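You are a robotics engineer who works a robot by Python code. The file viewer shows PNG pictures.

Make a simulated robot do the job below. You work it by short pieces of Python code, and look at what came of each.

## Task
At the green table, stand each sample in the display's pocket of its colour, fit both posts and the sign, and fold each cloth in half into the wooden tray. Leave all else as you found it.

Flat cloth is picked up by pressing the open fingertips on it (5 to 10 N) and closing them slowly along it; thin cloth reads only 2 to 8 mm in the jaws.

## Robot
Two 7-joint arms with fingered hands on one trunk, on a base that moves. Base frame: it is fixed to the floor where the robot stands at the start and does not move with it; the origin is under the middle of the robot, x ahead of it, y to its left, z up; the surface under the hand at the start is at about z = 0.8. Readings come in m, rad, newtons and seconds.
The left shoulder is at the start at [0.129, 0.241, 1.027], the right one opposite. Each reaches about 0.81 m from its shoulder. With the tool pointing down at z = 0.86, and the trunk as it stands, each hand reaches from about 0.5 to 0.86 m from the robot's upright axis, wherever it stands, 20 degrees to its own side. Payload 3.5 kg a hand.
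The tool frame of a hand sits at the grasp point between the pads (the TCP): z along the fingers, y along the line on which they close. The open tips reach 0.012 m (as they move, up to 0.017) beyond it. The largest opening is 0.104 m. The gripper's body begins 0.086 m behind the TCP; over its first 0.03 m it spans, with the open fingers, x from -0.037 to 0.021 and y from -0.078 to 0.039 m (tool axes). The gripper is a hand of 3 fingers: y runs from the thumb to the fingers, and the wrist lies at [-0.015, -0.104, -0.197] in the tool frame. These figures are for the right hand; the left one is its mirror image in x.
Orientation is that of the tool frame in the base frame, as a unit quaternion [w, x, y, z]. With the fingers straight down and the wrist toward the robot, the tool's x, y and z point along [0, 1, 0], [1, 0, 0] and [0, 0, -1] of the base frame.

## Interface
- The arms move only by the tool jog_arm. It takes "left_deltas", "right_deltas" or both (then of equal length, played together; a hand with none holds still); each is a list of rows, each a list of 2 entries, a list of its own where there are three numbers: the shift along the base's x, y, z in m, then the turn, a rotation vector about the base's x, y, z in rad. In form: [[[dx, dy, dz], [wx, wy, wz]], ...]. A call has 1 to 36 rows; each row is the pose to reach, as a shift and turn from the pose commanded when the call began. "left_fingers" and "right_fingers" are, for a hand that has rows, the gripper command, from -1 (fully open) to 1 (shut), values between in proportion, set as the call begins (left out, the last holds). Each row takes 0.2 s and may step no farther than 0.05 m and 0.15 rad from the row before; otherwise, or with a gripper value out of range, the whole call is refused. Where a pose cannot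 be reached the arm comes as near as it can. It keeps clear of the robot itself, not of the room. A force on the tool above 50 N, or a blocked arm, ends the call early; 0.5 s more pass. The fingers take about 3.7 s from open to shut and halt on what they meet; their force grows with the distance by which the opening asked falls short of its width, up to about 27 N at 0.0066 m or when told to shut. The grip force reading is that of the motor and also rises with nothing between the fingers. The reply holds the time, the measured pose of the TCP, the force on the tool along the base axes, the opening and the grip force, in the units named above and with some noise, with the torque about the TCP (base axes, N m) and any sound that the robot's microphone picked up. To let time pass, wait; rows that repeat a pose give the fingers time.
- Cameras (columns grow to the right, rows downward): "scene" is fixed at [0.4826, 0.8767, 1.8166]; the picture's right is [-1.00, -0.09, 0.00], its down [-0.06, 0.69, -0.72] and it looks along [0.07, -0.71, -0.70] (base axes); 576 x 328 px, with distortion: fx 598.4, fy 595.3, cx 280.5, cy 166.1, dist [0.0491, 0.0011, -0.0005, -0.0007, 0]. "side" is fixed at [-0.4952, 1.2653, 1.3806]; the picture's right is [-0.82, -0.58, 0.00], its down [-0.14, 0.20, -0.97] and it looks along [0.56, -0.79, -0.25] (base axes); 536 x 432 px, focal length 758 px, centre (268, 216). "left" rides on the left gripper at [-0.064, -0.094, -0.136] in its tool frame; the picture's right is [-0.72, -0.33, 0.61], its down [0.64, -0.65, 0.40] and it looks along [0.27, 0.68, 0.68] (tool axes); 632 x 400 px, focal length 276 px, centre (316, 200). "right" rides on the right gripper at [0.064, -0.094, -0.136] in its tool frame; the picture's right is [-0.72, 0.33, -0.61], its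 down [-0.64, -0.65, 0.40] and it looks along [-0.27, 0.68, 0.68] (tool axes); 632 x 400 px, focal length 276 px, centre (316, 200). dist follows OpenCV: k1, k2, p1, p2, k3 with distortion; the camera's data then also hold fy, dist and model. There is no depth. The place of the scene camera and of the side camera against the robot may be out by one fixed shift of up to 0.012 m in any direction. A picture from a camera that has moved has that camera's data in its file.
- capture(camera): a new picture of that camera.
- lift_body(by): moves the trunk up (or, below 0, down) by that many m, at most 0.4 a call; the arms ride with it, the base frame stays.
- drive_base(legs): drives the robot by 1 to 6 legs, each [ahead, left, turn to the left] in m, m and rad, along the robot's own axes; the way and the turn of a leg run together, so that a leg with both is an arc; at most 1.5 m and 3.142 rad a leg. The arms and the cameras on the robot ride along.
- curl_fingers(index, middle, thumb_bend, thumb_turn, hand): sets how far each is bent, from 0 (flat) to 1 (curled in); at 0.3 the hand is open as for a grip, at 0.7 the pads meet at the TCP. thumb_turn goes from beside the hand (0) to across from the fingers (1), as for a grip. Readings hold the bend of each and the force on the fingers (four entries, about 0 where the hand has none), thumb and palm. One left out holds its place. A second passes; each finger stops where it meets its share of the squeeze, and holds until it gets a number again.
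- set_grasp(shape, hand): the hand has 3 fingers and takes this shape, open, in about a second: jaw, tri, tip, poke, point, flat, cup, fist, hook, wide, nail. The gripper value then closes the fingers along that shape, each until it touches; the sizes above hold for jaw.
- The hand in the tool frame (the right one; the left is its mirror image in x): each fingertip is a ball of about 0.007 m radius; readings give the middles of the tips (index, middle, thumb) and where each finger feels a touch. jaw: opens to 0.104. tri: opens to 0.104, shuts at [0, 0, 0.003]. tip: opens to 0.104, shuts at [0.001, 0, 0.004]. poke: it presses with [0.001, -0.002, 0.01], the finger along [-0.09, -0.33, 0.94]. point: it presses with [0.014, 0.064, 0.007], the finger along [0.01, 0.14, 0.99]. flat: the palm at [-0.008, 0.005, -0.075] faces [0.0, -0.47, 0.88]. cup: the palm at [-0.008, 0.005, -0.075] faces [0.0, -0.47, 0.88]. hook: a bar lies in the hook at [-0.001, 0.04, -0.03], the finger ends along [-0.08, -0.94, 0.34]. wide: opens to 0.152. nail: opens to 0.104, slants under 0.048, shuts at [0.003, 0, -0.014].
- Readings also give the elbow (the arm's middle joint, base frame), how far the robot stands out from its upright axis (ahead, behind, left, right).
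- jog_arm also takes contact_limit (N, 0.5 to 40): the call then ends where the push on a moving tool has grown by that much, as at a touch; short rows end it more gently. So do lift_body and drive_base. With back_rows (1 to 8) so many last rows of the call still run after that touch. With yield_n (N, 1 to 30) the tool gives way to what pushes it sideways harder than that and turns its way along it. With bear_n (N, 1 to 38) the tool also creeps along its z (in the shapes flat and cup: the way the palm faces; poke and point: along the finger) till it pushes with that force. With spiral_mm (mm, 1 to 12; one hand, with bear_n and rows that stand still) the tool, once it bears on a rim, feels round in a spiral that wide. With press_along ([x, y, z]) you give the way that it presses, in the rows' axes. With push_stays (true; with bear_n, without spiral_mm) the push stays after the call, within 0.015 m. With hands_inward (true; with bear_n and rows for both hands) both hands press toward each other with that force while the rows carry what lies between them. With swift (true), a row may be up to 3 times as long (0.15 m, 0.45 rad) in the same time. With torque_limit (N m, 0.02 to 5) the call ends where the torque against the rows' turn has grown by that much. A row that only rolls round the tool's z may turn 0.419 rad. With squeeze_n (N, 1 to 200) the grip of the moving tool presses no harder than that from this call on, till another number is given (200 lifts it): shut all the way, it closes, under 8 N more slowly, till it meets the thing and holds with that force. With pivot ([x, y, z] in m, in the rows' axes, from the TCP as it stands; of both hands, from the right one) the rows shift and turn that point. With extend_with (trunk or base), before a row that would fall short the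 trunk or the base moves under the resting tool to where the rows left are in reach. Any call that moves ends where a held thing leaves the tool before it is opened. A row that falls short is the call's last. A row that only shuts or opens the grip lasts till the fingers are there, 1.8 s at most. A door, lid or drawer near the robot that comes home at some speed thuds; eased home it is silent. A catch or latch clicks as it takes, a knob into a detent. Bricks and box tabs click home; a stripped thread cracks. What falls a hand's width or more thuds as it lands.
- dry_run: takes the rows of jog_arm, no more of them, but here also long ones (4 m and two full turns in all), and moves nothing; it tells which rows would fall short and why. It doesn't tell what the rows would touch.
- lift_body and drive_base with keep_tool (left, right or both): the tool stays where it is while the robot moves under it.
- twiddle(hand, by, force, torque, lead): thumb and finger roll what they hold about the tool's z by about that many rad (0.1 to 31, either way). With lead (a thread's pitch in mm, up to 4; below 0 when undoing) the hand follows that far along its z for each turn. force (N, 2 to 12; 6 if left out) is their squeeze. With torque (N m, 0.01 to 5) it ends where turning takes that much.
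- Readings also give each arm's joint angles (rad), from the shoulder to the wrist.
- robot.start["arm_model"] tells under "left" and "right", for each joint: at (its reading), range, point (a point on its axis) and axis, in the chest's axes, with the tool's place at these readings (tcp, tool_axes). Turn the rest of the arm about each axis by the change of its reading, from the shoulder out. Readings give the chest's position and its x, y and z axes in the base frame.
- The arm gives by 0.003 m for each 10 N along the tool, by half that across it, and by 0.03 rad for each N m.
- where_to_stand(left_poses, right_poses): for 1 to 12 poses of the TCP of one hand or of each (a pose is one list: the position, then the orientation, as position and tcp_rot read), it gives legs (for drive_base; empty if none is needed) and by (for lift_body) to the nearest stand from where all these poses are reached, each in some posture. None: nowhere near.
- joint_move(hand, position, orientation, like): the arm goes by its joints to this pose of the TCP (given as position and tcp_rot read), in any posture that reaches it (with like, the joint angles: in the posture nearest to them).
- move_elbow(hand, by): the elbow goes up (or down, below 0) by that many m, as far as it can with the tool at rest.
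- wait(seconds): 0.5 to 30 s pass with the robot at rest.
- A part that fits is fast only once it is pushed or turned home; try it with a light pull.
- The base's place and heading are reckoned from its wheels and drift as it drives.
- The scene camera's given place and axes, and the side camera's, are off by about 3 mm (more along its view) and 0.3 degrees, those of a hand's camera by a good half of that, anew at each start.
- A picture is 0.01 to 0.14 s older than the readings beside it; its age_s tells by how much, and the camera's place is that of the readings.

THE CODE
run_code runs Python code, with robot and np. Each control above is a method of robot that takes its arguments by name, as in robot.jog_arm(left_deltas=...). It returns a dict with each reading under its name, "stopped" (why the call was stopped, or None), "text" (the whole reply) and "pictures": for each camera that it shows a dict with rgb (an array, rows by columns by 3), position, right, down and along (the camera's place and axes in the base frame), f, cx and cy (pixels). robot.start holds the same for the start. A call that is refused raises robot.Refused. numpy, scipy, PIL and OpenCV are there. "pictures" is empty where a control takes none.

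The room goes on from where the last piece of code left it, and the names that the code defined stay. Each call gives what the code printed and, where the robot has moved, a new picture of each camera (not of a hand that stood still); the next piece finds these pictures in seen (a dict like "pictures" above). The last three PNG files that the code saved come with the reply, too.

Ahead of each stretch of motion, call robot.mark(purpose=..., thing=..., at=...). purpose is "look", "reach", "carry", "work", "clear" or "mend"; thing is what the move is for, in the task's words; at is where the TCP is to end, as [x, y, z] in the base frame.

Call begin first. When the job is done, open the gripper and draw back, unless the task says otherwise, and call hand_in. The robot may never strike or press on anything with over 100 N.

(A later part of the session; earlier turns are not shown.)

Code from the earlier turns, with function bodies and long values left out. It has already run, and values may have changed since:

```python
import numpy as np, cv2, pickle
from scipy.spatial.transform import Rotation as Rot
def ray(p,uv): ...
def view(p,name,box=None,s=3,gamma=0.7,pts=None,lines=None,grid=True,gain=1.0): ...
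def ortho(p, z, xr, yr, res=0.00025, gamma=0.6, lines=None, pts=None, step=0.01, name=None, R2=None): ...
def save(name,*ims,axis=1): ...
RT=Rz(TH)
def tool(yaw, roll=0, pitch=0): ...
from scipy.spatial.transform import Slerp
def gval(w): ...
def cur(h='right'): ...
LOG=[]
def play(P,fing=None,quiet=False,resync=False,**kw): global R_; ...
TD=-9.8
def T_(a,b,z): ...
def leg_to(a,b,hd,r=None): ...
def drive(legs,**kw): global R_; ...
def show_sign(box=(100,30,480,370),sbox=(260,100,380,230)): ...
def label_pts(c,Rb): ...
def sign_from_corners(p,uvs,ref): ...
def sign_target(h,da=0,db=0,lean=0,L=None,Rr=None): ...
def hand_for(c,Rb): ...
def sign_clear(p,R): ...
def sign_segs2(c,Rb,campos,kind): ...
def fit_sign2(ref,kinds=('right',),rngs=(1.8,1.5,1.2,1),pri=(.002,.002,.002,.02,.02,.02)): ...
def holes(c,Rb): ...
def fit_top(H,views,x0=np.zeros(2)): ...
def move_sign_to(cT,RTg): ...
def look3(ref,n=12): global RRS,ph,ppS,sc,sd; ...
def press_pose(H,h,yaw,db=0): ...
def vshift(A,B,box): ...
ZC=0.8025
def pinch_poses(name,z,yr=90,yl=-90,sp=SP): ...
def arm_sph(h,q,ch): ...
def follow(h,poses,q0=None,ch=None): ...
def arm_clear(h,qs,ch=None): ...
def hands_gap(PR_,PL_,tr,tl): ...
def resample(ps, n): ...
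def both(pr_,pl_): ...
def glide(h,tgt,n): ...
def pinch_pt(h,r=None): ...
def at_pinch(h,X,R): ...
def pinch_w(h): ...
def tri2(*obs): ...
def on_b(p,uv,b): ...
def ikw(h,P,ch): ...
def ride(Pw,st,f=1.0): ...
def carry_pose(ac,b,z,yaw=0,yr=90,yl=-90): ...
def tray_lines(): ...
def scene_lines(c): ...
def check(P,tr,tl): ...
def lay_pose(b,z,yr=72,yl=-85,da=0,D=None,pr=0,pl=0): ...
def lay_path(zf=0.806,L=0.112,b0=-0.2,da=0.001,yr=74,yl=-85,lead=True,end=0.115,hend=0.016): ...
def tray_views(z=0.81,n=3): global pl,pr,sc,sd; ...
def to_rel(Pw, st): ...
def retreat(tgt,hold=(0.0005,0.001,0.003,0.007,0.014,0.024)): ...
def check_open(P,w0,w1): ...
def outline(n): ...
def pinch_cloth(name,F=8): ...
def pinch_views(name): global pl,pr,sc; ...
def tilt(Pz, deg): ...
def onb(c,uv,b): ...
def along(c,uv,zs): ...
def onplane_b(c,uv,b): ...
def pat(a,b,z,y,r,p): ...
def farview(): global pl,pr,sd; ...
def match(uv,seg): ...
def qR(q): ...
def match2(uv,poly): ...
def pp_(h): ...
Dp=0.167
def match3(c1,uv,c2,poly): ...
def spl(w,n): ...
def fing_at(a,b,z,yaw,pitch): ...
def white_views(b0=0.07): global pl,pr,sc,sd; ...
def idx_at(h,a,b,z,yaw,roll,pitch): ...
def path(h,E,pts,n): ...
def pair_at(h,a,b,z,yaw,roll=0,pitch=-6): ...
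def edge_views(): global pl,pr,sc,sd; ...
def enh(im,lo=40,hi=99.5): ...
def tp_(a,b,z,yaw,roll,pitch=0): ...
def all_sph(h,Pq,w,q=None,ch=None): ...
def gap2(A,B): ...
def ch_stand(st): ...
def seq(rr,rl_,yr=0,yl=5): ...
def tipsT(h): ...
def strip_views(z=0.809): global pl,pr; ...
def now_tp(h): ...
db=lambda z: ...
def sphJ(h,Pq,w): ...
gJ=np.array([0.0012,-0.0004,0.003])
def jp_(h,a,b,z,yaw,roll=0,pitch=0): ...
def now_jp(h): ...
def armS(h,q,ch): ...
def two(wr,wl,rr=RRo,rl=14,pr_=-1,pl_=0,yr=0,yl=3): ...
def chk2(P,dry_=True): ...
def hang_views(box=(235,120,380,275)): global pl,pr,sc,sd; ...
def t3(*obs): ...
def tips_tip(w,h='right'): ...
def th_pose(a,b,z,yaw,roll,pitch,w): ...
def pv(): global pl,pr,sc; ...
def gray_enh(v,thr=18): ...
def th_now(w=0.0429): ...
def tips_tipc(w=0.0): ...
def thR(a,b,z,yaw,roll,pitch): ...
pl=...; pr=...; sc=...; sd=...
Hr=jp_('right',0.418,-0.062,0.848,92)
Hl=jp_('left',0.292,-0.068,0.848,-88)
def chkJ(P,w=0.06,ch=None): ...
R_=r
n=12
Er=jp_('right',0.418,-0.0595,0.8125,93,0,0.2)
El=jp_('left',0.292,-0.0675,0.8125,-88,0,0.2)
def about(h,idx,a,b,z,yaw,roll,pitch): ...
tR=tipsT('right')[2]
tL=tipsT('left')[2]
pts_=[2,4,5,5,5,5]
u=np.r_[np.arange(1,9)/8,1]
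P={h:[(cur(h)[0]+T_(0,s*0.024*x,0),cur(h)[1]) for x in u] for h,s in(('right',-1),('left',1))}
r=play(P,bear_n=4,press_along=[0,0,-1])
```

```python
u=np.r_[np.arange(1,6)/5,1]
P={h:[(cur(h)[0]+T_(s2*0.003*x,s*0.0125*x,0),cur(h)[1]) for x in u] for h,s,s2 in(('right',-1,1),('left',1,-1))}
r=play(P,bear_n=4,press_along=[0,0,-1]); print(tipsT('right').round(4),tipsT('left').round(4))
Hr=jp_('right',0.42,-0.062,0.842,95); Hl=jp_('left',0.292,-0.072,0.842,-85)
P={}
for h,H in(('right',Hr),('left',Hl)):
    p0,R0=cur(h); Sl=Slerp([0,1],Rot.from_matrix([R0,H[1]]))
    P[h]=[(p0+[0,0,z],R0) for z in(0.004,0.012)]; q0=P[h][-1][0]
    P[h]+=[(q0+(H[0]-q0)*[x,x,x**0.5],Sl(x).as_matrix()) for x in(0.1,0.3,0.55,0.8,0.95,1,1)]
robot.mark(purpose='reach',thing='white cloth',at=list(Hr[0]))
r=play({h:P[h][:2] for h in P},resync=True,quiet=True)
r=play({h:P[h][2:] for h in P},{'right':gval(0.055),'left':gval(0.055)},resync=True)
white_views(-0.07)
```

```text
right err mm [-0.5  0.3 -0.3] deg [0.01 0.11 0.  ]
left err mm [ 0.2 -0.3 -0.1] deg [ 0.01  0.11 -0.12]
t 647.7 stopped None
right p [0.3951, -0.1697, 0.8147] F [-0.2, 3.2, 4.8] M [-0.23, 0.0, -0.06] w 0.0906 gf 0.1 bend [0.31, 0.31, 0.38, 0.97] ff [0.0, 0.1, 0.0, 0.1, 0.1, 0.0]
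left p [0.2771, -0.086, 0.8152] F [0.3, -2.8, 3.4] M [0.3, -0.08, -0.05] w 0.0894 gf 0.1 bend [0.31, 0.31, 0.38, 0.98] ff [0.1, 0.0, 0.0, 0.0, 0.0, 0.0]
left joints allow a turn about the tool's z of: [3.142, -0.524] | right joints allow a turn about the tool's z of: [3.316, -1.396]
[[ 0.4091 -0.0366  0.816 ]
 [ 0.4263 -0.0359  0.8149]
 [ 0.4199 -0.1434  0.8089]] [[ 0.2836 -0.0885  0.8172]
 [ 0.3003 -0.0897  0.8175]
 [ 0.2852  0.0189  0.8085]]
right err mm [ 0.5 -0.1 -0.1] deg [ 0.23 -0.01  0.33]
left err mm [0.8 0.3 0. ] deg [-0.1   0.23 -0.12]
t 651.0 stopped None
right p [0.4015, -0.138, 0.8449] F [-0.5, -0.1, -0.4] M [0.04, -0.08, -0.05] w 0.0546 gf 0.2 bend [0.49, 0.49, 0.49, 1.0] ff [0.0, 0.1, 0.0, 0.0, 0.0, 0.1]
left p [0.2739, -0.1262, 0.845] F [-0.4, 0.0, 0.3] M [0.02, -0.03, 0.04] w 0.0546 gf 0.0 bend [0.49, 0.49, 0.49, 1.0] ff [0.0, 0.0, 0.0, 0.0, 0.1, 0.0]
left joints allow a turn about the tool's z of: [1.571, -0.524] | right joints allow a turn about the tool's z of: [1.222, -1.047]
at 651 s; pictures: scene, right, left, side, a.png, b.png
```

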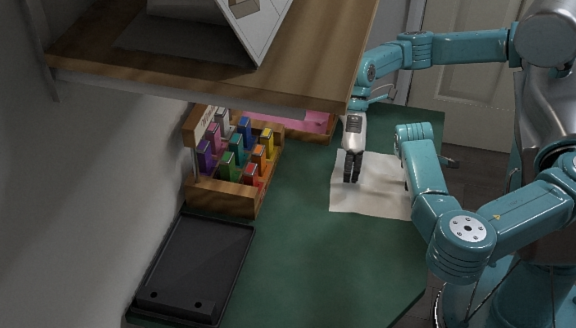

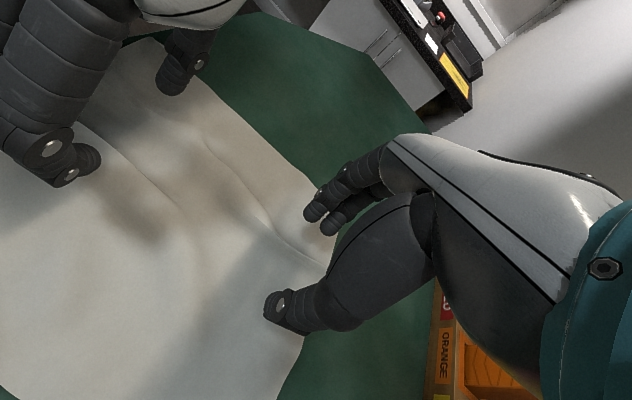

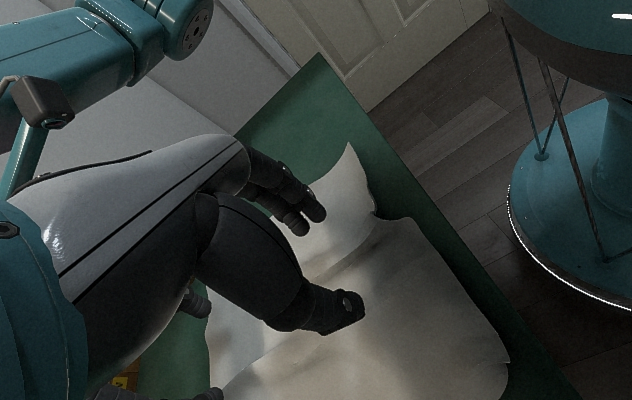

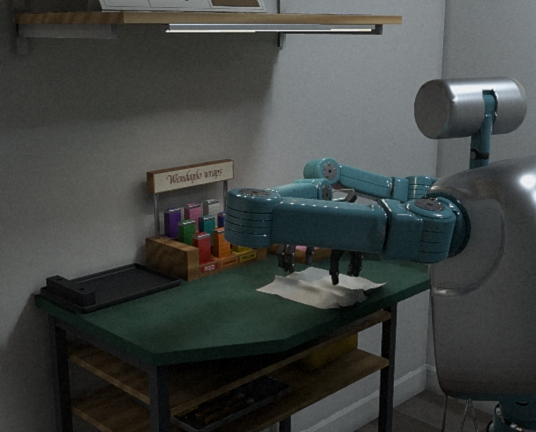

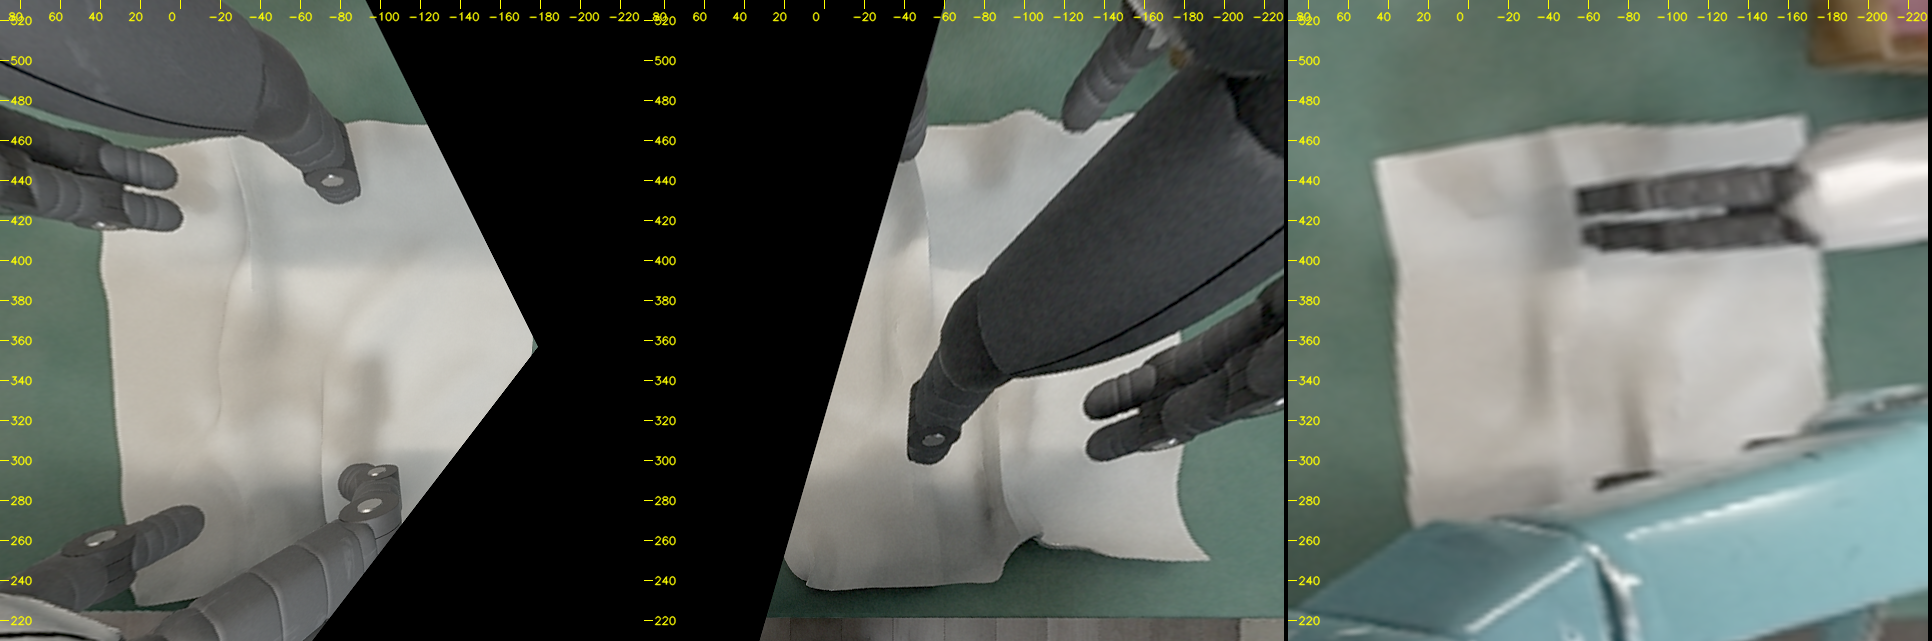

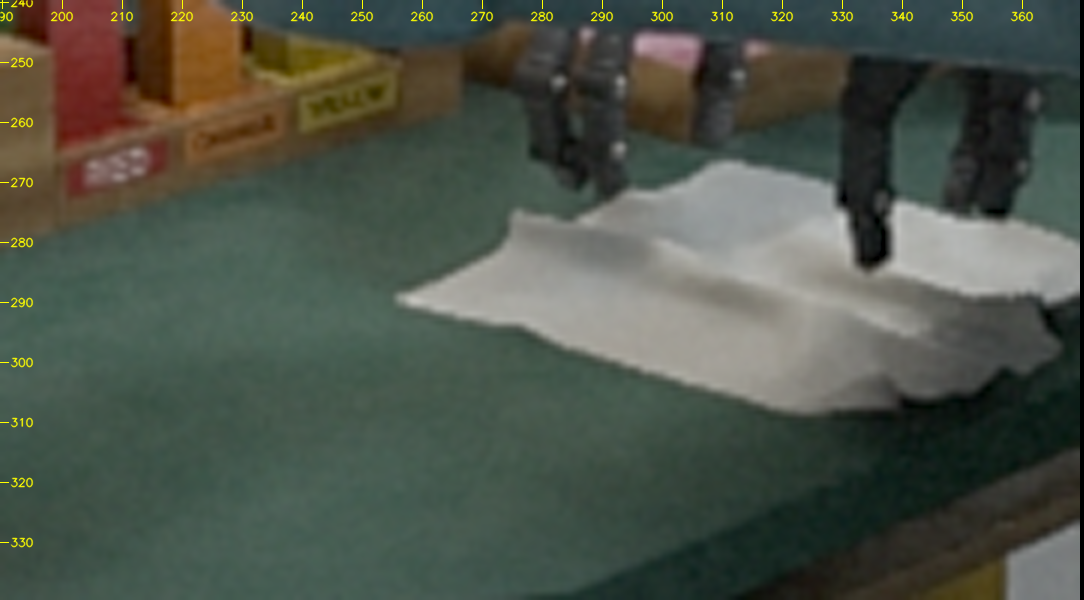

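```python
import inspect
white_views(-0.07)
print(now_jp('right').round(4), now_jp('left').round(4))
print(tipsT('right').round(4)); print(tipsT('left').round(4))
print(R_['right_opening'] if 'right_opening' in R_ else [k for k in R_])
print(gJ, ZC)
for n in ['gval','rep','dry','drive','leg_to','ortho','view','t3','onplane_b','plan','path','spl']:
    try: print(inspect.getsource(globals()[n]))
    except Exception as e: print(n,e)
```

```text
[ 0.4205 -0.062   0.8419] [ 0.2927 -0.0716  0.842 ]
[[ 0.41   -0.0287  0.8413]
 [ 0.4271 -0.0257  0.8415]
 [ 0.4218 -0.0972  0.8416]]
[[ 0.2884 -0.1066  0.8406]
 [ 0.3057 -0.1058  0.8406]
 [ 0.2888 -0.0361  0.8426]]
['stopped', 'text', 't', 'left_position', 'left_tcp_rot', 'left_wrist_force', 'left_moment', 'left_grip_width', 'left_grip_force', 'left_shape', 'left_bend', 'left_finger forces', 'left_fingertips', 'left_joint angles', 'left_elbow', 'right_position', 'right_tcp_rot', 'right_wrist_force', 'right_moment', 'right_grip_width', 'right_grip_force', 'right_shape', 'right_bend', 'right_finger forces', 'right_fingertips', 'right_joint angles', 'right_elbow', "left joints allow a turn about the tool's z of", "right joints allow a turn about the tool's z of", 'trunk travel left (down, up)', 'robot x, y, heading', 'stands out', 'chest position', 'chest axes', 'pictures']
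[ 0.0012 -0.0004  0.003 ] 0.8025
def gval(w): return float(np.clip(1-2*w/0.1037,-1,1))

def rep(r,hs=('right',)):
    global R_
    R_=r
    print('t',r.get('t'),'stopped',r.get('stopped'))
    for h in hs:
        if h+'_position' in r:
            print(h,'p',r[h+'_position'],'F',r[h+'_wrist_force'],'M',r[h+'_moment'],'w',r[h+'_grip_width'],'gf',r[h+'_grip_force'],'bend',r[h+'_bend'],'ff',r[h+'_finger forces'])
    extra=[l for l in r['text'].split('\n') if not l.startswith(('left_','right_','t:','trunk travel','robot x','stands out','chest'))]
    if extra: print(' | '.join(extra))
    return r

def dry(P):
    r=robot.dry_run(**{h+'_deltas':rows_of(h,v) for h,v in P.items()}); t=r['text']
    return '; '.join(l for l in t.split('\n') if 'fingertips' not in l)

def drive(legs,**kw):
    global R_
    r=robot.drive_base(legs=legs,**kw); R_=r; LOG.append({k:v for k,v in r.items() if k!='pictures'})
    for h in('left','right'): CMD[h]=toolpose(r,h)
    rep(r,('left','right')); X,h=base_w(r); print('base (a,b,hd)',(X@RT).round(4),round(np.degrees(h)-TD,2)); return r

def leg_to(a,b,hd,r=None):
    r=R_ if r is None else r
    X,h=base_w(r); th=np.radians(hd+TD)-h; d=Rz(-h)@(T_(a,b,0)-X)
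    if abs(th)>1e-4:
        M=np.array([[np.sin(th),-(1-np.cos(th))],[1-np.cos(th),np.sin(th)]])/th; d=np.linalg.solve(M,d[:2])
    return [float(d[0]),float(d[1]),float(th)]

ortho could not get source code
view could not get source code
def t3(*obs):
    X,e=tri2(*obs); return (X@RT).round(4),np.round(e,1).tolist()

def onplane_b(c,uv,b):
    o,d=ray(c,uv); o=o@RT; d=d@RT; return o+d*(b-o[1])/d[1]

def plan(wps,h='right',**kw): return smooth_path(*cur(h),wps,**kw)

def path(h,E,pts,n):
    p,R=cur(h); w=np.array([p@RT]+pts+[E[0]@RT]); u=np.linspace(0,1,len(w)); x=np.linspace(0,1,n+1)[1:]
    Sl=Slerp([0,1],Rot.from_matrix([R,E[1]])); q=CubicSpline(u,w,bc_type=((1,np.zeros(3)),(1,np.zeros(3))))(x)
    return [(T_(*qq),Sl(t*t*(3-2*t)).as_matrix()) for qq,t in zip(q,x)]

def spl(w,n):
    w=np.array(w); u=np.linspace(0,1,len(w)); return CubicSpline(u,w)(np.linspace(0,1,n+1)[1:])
at 651 s; pictures: a.png, b.png
```

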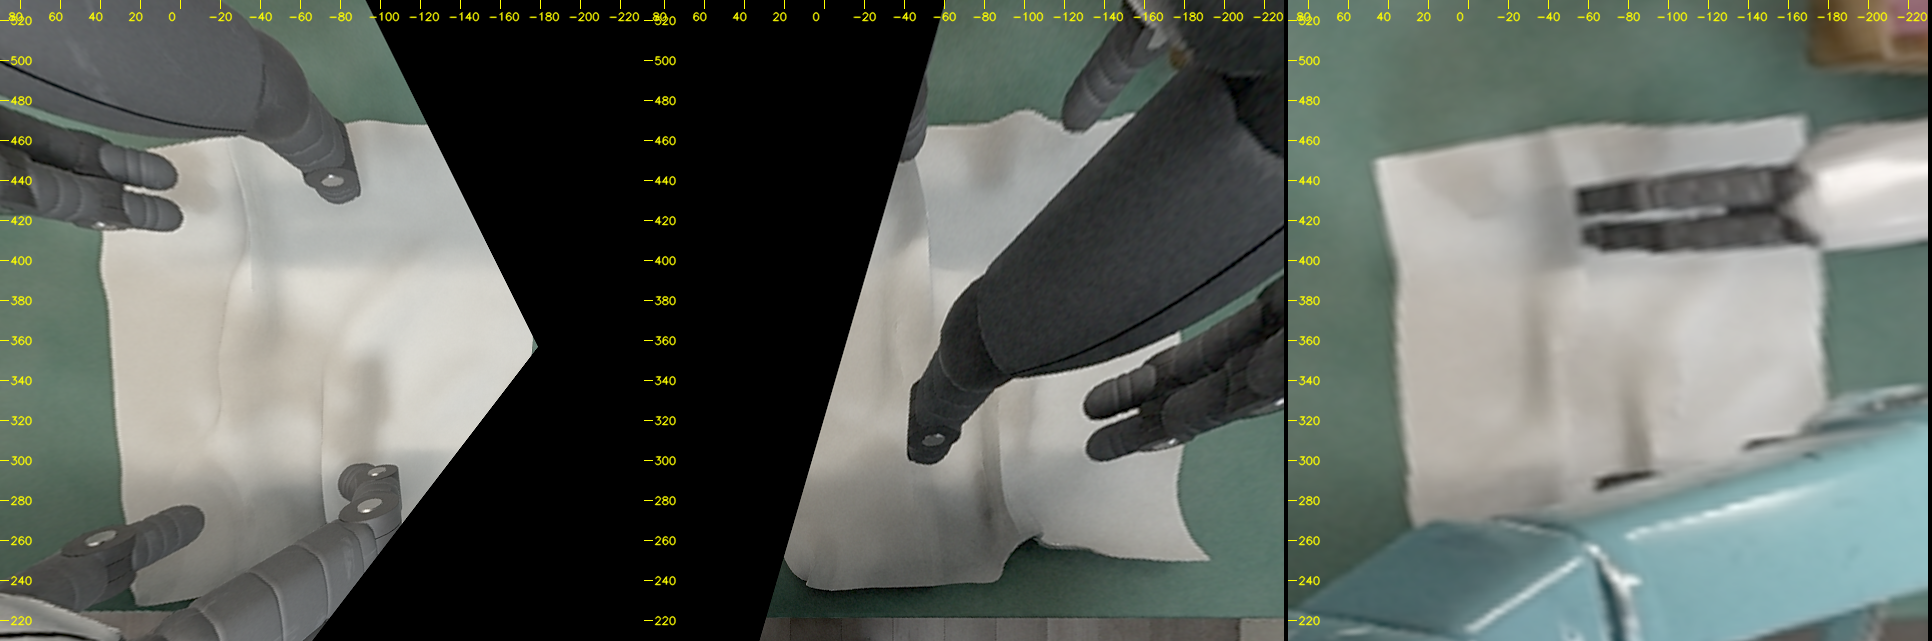

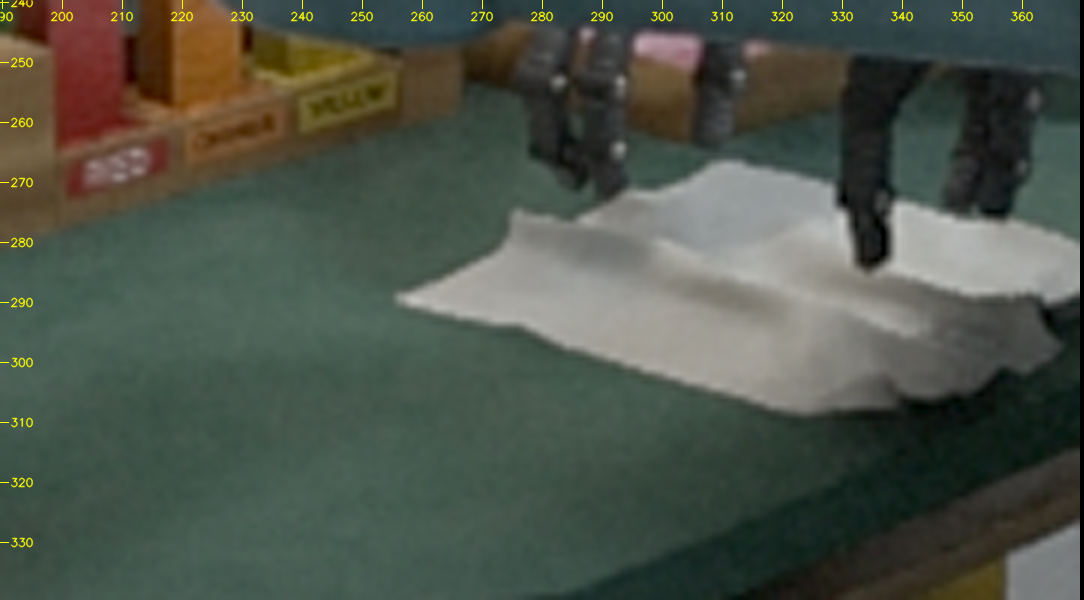

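```python
for c,n in((pr,'r'),(pl,'l'),(sc,'sc'),(sd,'sd')):
    o,d=ray(c,(300,200)); print(n,(o@RT).round(3))
save('a.png',*[gray_enh(ortho(c,ZC,(0.22,0.48),(-0.14,0.02),res=0.00025,R2=RT,step=0.01)) if False else ortho(c,ZC,(0.22,0.48),(-0.14,0.02),res=0.00025,R2=RT,step=0.01) for c in(pr,pl,sc)])
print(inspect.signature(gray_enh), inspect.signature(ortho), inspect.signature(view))
for r in LOG[-14:]:
    print(r['t'],r['stopped'],r['left_grip_width'],r['right_grip_width'],[l for l in r['text'].split('\n') if not l.startswith(('left','right','t:','trunk travel','robot x','stands out','chest'))])
```

```text
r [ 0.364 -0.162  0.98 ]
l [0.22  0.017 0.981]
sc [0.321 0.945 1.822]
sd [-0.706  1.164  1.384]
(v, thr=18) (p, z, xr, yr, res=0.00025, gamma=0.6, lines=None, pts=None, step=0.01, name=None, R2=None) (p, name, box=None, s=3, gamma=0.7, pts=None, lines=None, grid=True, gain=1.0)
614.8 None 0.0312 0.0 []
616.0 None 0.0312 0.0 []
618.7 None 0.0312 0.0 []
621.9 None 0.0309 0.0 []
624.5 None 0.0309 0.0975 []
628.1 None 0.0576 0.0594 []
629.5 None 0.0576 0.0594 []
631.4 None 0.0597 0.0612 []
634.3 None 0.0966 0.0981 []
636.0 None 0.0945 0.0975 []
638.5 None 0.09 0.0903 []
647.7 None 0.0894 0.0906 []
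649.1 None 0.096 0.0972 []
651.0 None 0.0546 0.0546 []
at 651 s; pictures: a.png
```

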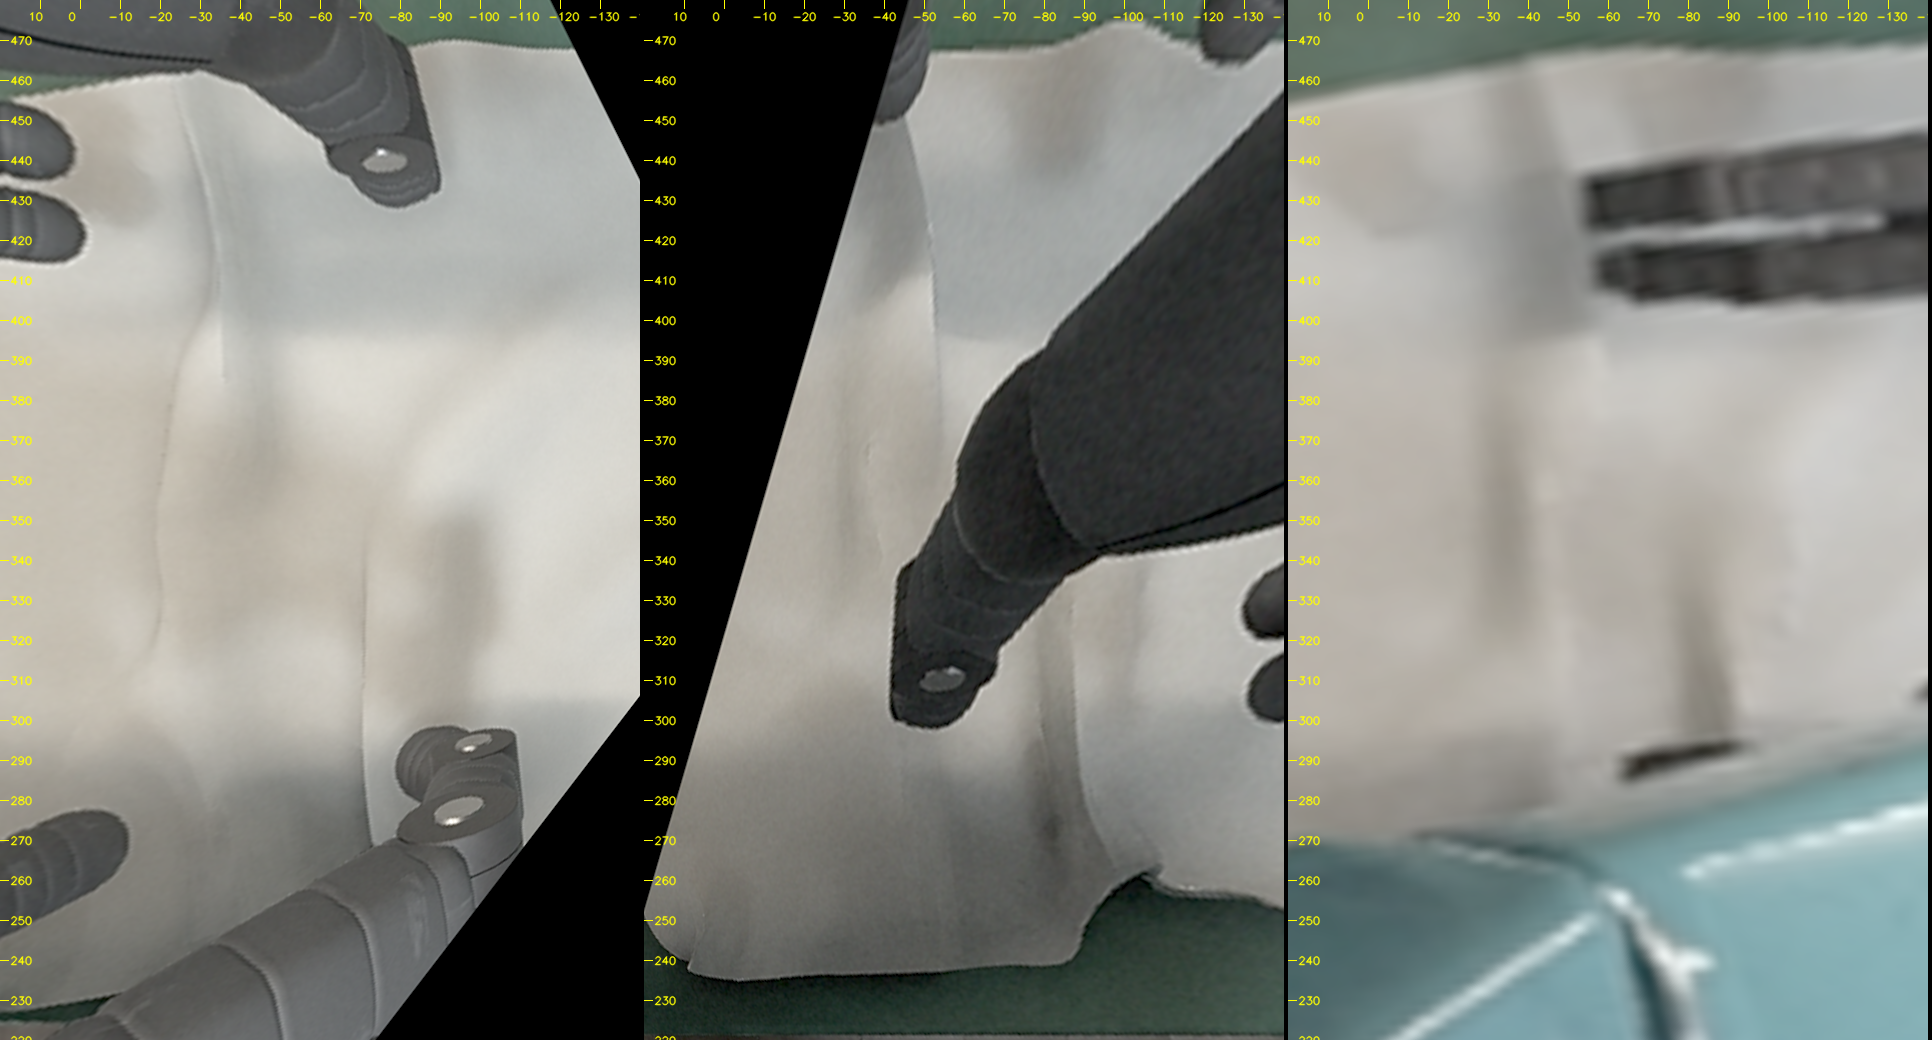

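```python
print('Dp',Dp)
# tips at opening 0.050 (right): pair at about y=+0.032
def fp(h,a,b,z,yaw,pitch,half):
    R=tool(TD+yaw,0,pitch); g=gJ*([-1,1,1] if h=='right' else [1,1,1])+[0,half,0]; return (T_(a,b,z)-R@g,R)
print(np.array(R_['right_fingertips']),np.array(R_['left_fingertips']))
E0=fp('right',0.425,-0.018,0.8079,92,-5,0.0325)
Pr=path('right',E0,[(fp('right',0.424,-0.019,0.822,93,-3,0.0325)[0]@RT).tolist()],7)
Pr+=[fp('right',0.425,b,0.8079,92,-5,0.0325) for b in(-0.018,-0.015,-0.010,-0.005,-0.002,-0.001)]
Pr+=[fp('right',0.425,b,z,92,p,0.0325) for b,z,p in((-0.001,0.811,-5),(-0.004,0.817,-4.5),(-0.013,0.821,-3),(-0.023,0.821,-1),(-0.028,0.819,0.2))]
EL=jp_('left',0.286,-0.076,0.8090,-87,0,-1.0)
Pl=glide('left',EL,8); Pl+=[Pl[-1]]*(len(Pr)-len(Pl))
P={'right':Pr,'left':Pl}
print(chkJ(P,0.055))
t=np.array(R_['left_fingertips']); print('left tips',np.array([EL[0]+EL[1]@x for x in t])@RT)
```

```text
Dp 0.167
[[ 0.0062  0.0337  0.0037]
 [-0.0111  0.0351  0.0035]
 [ 0.0008 -0.0356  0.0032]] [[-0.0061  0.0341  0.0045]
 [ 0.0112  0.0348  0.0044]
 [ 0.0003 -0.0361  0.0023]]
gap 64 ik 0.0001 0.0001 [ 1.6   0.13 -1.19  1.4   1.46 -1.24 -0.39] [ 1.99  0.86 -1.76  2.29  1.68 -0.83 -0.2 ] (94, 'table', 17) (115, 'table', 7)
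((84.3, 'trayF', 'thumb1'), 17) ((184.5, 'trayF', 'middle1'), 0)
every row is in reach
True
left tips [[ 0.2805 -0.1108  0.8069]
 [ 0.2978 -0.1106  0.807 ]
 [ 0.2832 -0.0404  0.8103]]
at 651 s; pictures: scene, side
```

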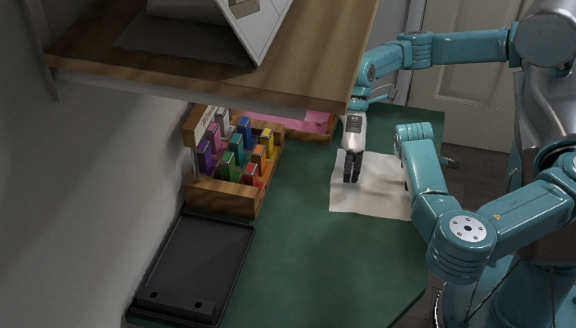

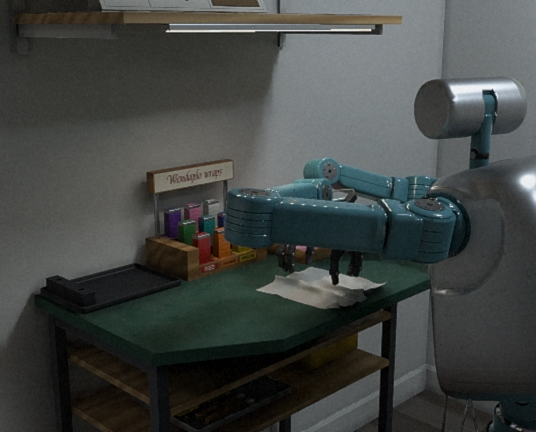

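```python
aR=0.431
E0=fp('right',aR,-0.016,0.8079,92,-5,0.0325)
Pr=path('right',E0,[(fp('right',aR-0.002,-0.018,0.822,93,-3,0.0325)[0]@RT).tolist()],7)
Pr+=[fp('right',aR,b,0.8079,92,-5,0.0325) for b in(-0.016,-0.013,-0.008,-0.003,0.000,0.001)]
Pr+=[fp('right',aR,b,z,92,p,0.0325) for b,z,p in((0.001,0.811,-5),(-0.002,0.817,-4.5),(-0.012,0.822,-3),(-0.022,0.823,-1),(-0.027,0.822,0.2))]
EL=jp_('left',0.282,-0.077,0.8092,-87,0,1.2)
Pl=glide('left',EL,8); Pl+=[Pl[-1]]*(len(Pr)-len(Pl))
P={'right':Pr,'left':Pl}
if chkJ(P,0.055):
    robot.mark(purpose='work',thing='white cloth',at=Pr[-1][0].round(3).tolist())
    play(P,{'right':gval(0.050),'left':gval(0.037)},resync=True)
    print(tipsT('right').round(4)); print(tipsT('left').round(4))
    white_views(-0.07)
    save('c.png',*[ortho(c,ZC,(0.22,0.48),(-0.14,0.02),res=0.00025,R2=RT,step=0.01) for c in(pr,pl,sc)])
```

```text
gap 70 ik 0.0001 0.0001 [ 1.61  0.12 -1.19  1.37  1.47 -1.25 -0.41] [ 1.98  0.89 -1.76  2.31  1.68 -0.79 -0.22] (96, 'table', 17) (112, 'table', 7)
((81.1, 'trayF', 'thumb1'), 17) ((184.7, 'trayF', 'middle1'), 0)
every row is in reach
right err mm [-0.9  0.4  0.6] deg [-0.53  0.17 -0.23]
left err mm [-0.  -0.   0.8] deg [ 0.28 -0.09  0.38]
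t 654.8 stopped None
right p [0.4125, -0.137, 0.8255] F [-0.3, -0.2, 0.4] M [0.0, -0.02, -0.04] w 0.0504 gf 0.1 bend [0.51, 0.51, 0.51, 1.0] ff [0.1, 0.1, 0.0, 0.1, 0.0, 0.1]
left p [0.2624, -0.1296, 0.813] F [0.6, 0.4, 3.6] M [0.15, -0.1, 0.02] w 0.0369 gf 0.1 bend [0.55, 0.56, 0.56, 1.0] ff [0.1, 0.0, 0.1, 0.0, 0.1, 0.0]
left joints allow a turn about the tool's z of: [1.92, -0.524] | right joints allow a turn about the tool's z of: [1.222, -0.873]
[[ 0.4231 -0.0269  0.8218]
 [ 0.4396 -0.0269  0.8206]
 [ 0.4307 -0.0921  0.8223]]
[[ 0.2758 -0.104   0.8097]
 [ 0.2925 -0.1016  0.8099]
 [ 0.2801 -0.0497  0.8096]]
at 655 s; pictures: scene, right, left, side, a.png, b.png, c.png
```

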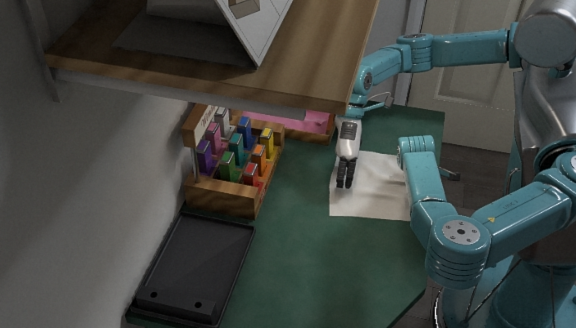

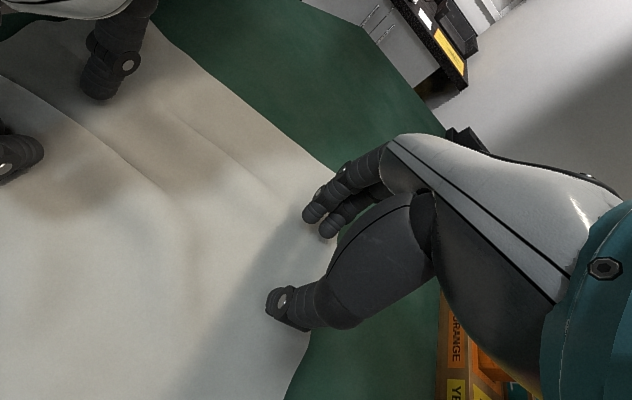

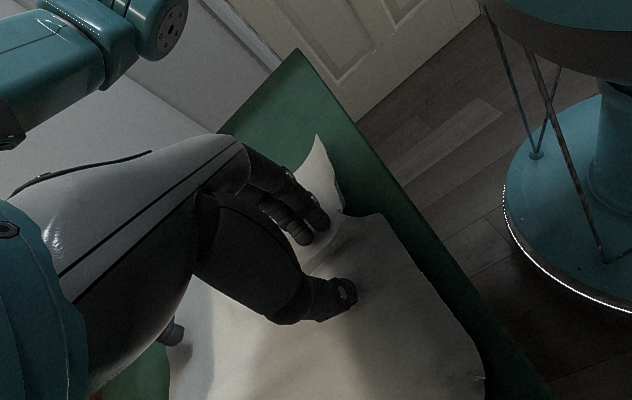

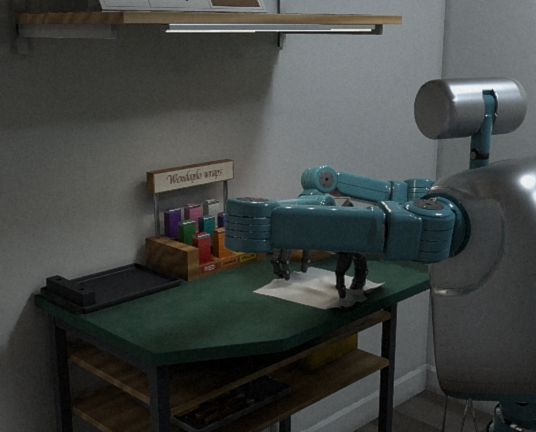

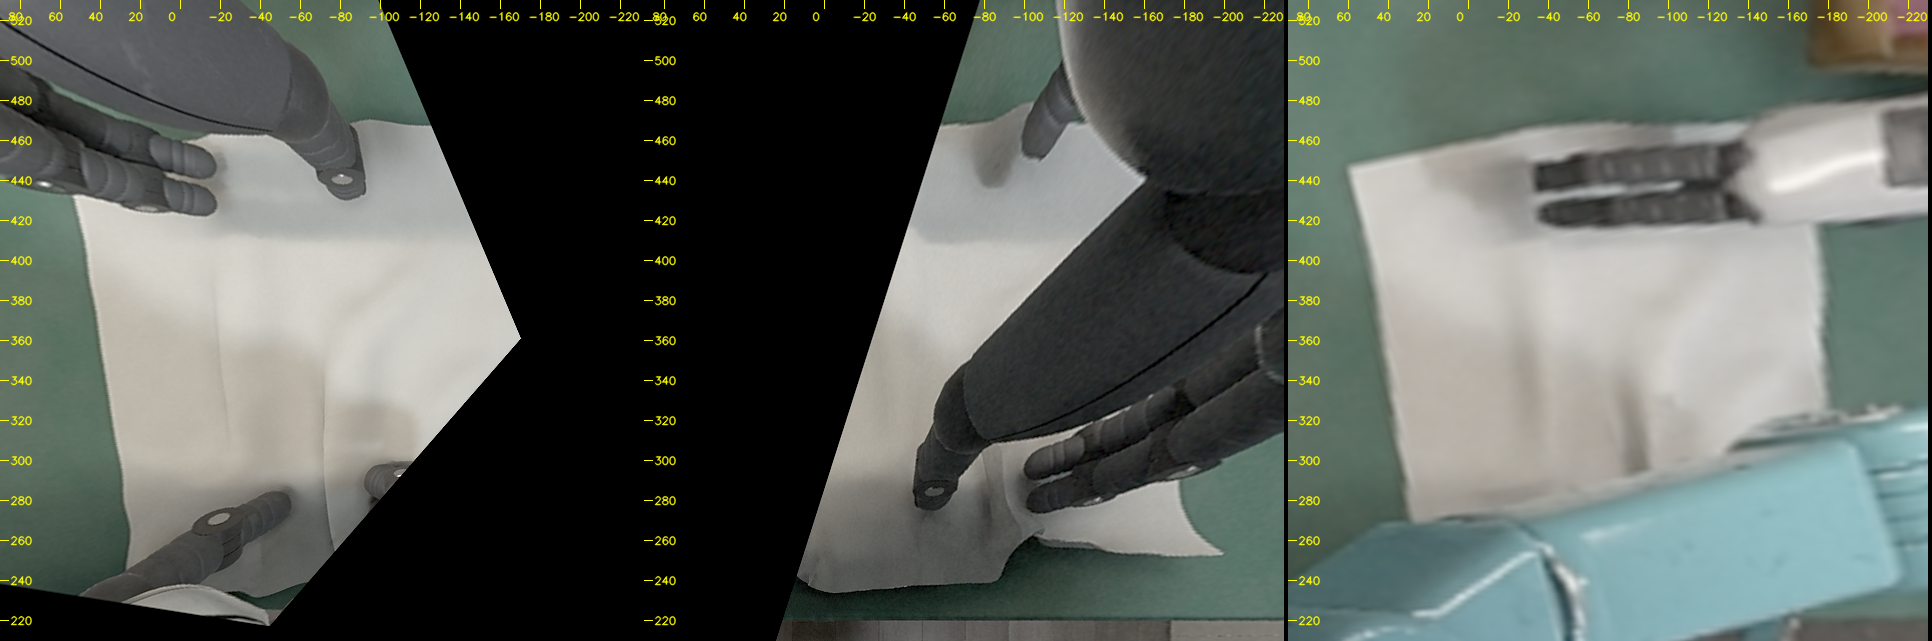

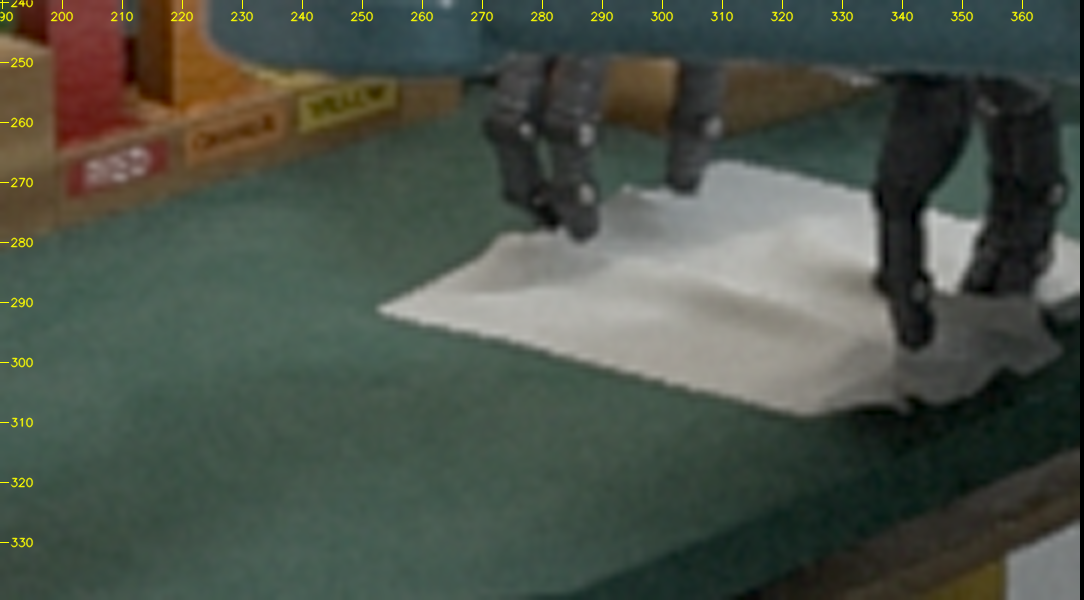

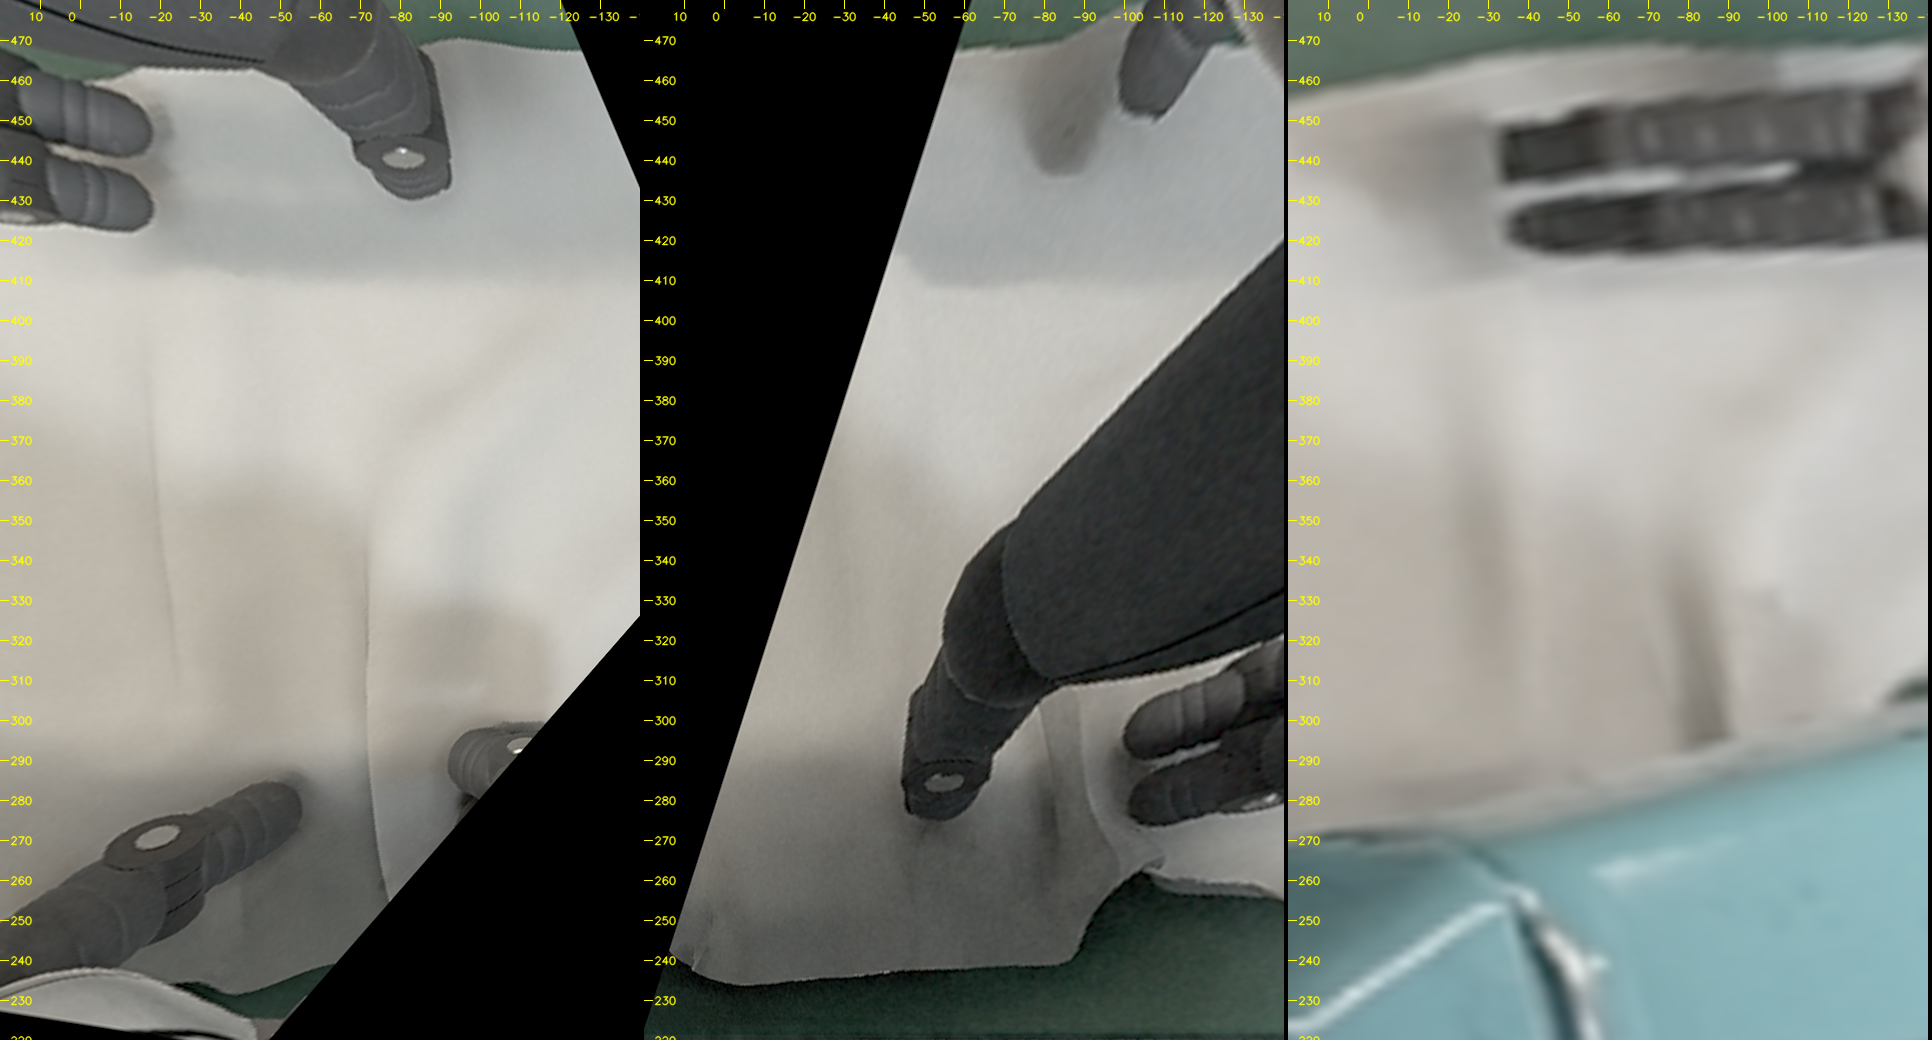

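```python
ER=jp_('right',0.430,-0.061,0.8090,95,0,0.2)
EL=jp_('left',0.282,-0.076,0.8088,-87,0,1.2)
P={'right':glide('right',ER,4)+[ER]*1,'left':glide('left',EL,4)+[EL]*1}
robot.mark(purpose='reach',thing='white cloth',at=ER[0].round(3).tolist())
play(P,quiet=True)
print(R_['right_wrist_force'],R_['left_wrist_force'])
play({'right':[ER]*4,'left':[EL]*4},bear_n=7,press_along=[0,0,-1])
print(tipsT('right').round(4)); print(tipsT('left').round(4))
```

```text
[0.2, 0.5, 1.9] [0.3, -0.4, 4.8]
right err mm [ 0.3 -0.1  0.2] deg [ 0.01 -0.34  0.22]
left err mm [-0.4 -0.6  1.4] deg [-0.08 -0.3  -0.07]
t 657.0 stopped None
right p [0.4113, -0.1387, 0.8122] F [1.2, 0.1, 7.3] M [-0.22, 0.07, 0.03] w 0.0507 gf 0.1 bend [0.51, 0.51, 0.5, 1.0] ff [0.1, 0.0, 0.1, 0.0, 0.2, 0.1]
left p [0.2622, -0.1292, 0.8132] F [0.0, 0.1, 8.9] M [0.31, -0.07, 0.01] w 0.0363 gf 0.1 bend [0.55, 0.56, 0.56, 1.0] ff [0.1, 0.0, 0.0, 0.0, 1.2, 0.0]
left joints allow a turn about the tool's z of: [3.316, -0.524] | right joints allow a turn about the tool's z of: [1.222, -0.873]
[[ 0.4204 -0.0292  0.8088]
 [ 0.4368 -0.0282  0.8077]
 [ 0.4318 -0.0938  0.8087]]
[[ 0.2753 -0.1036  0.81  ]
 [ 0.292  -0.1014  0.8103]
 [ 0.2794 -0.0508  0.8097]]
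at 657 s; pictures: scene, right, side
```

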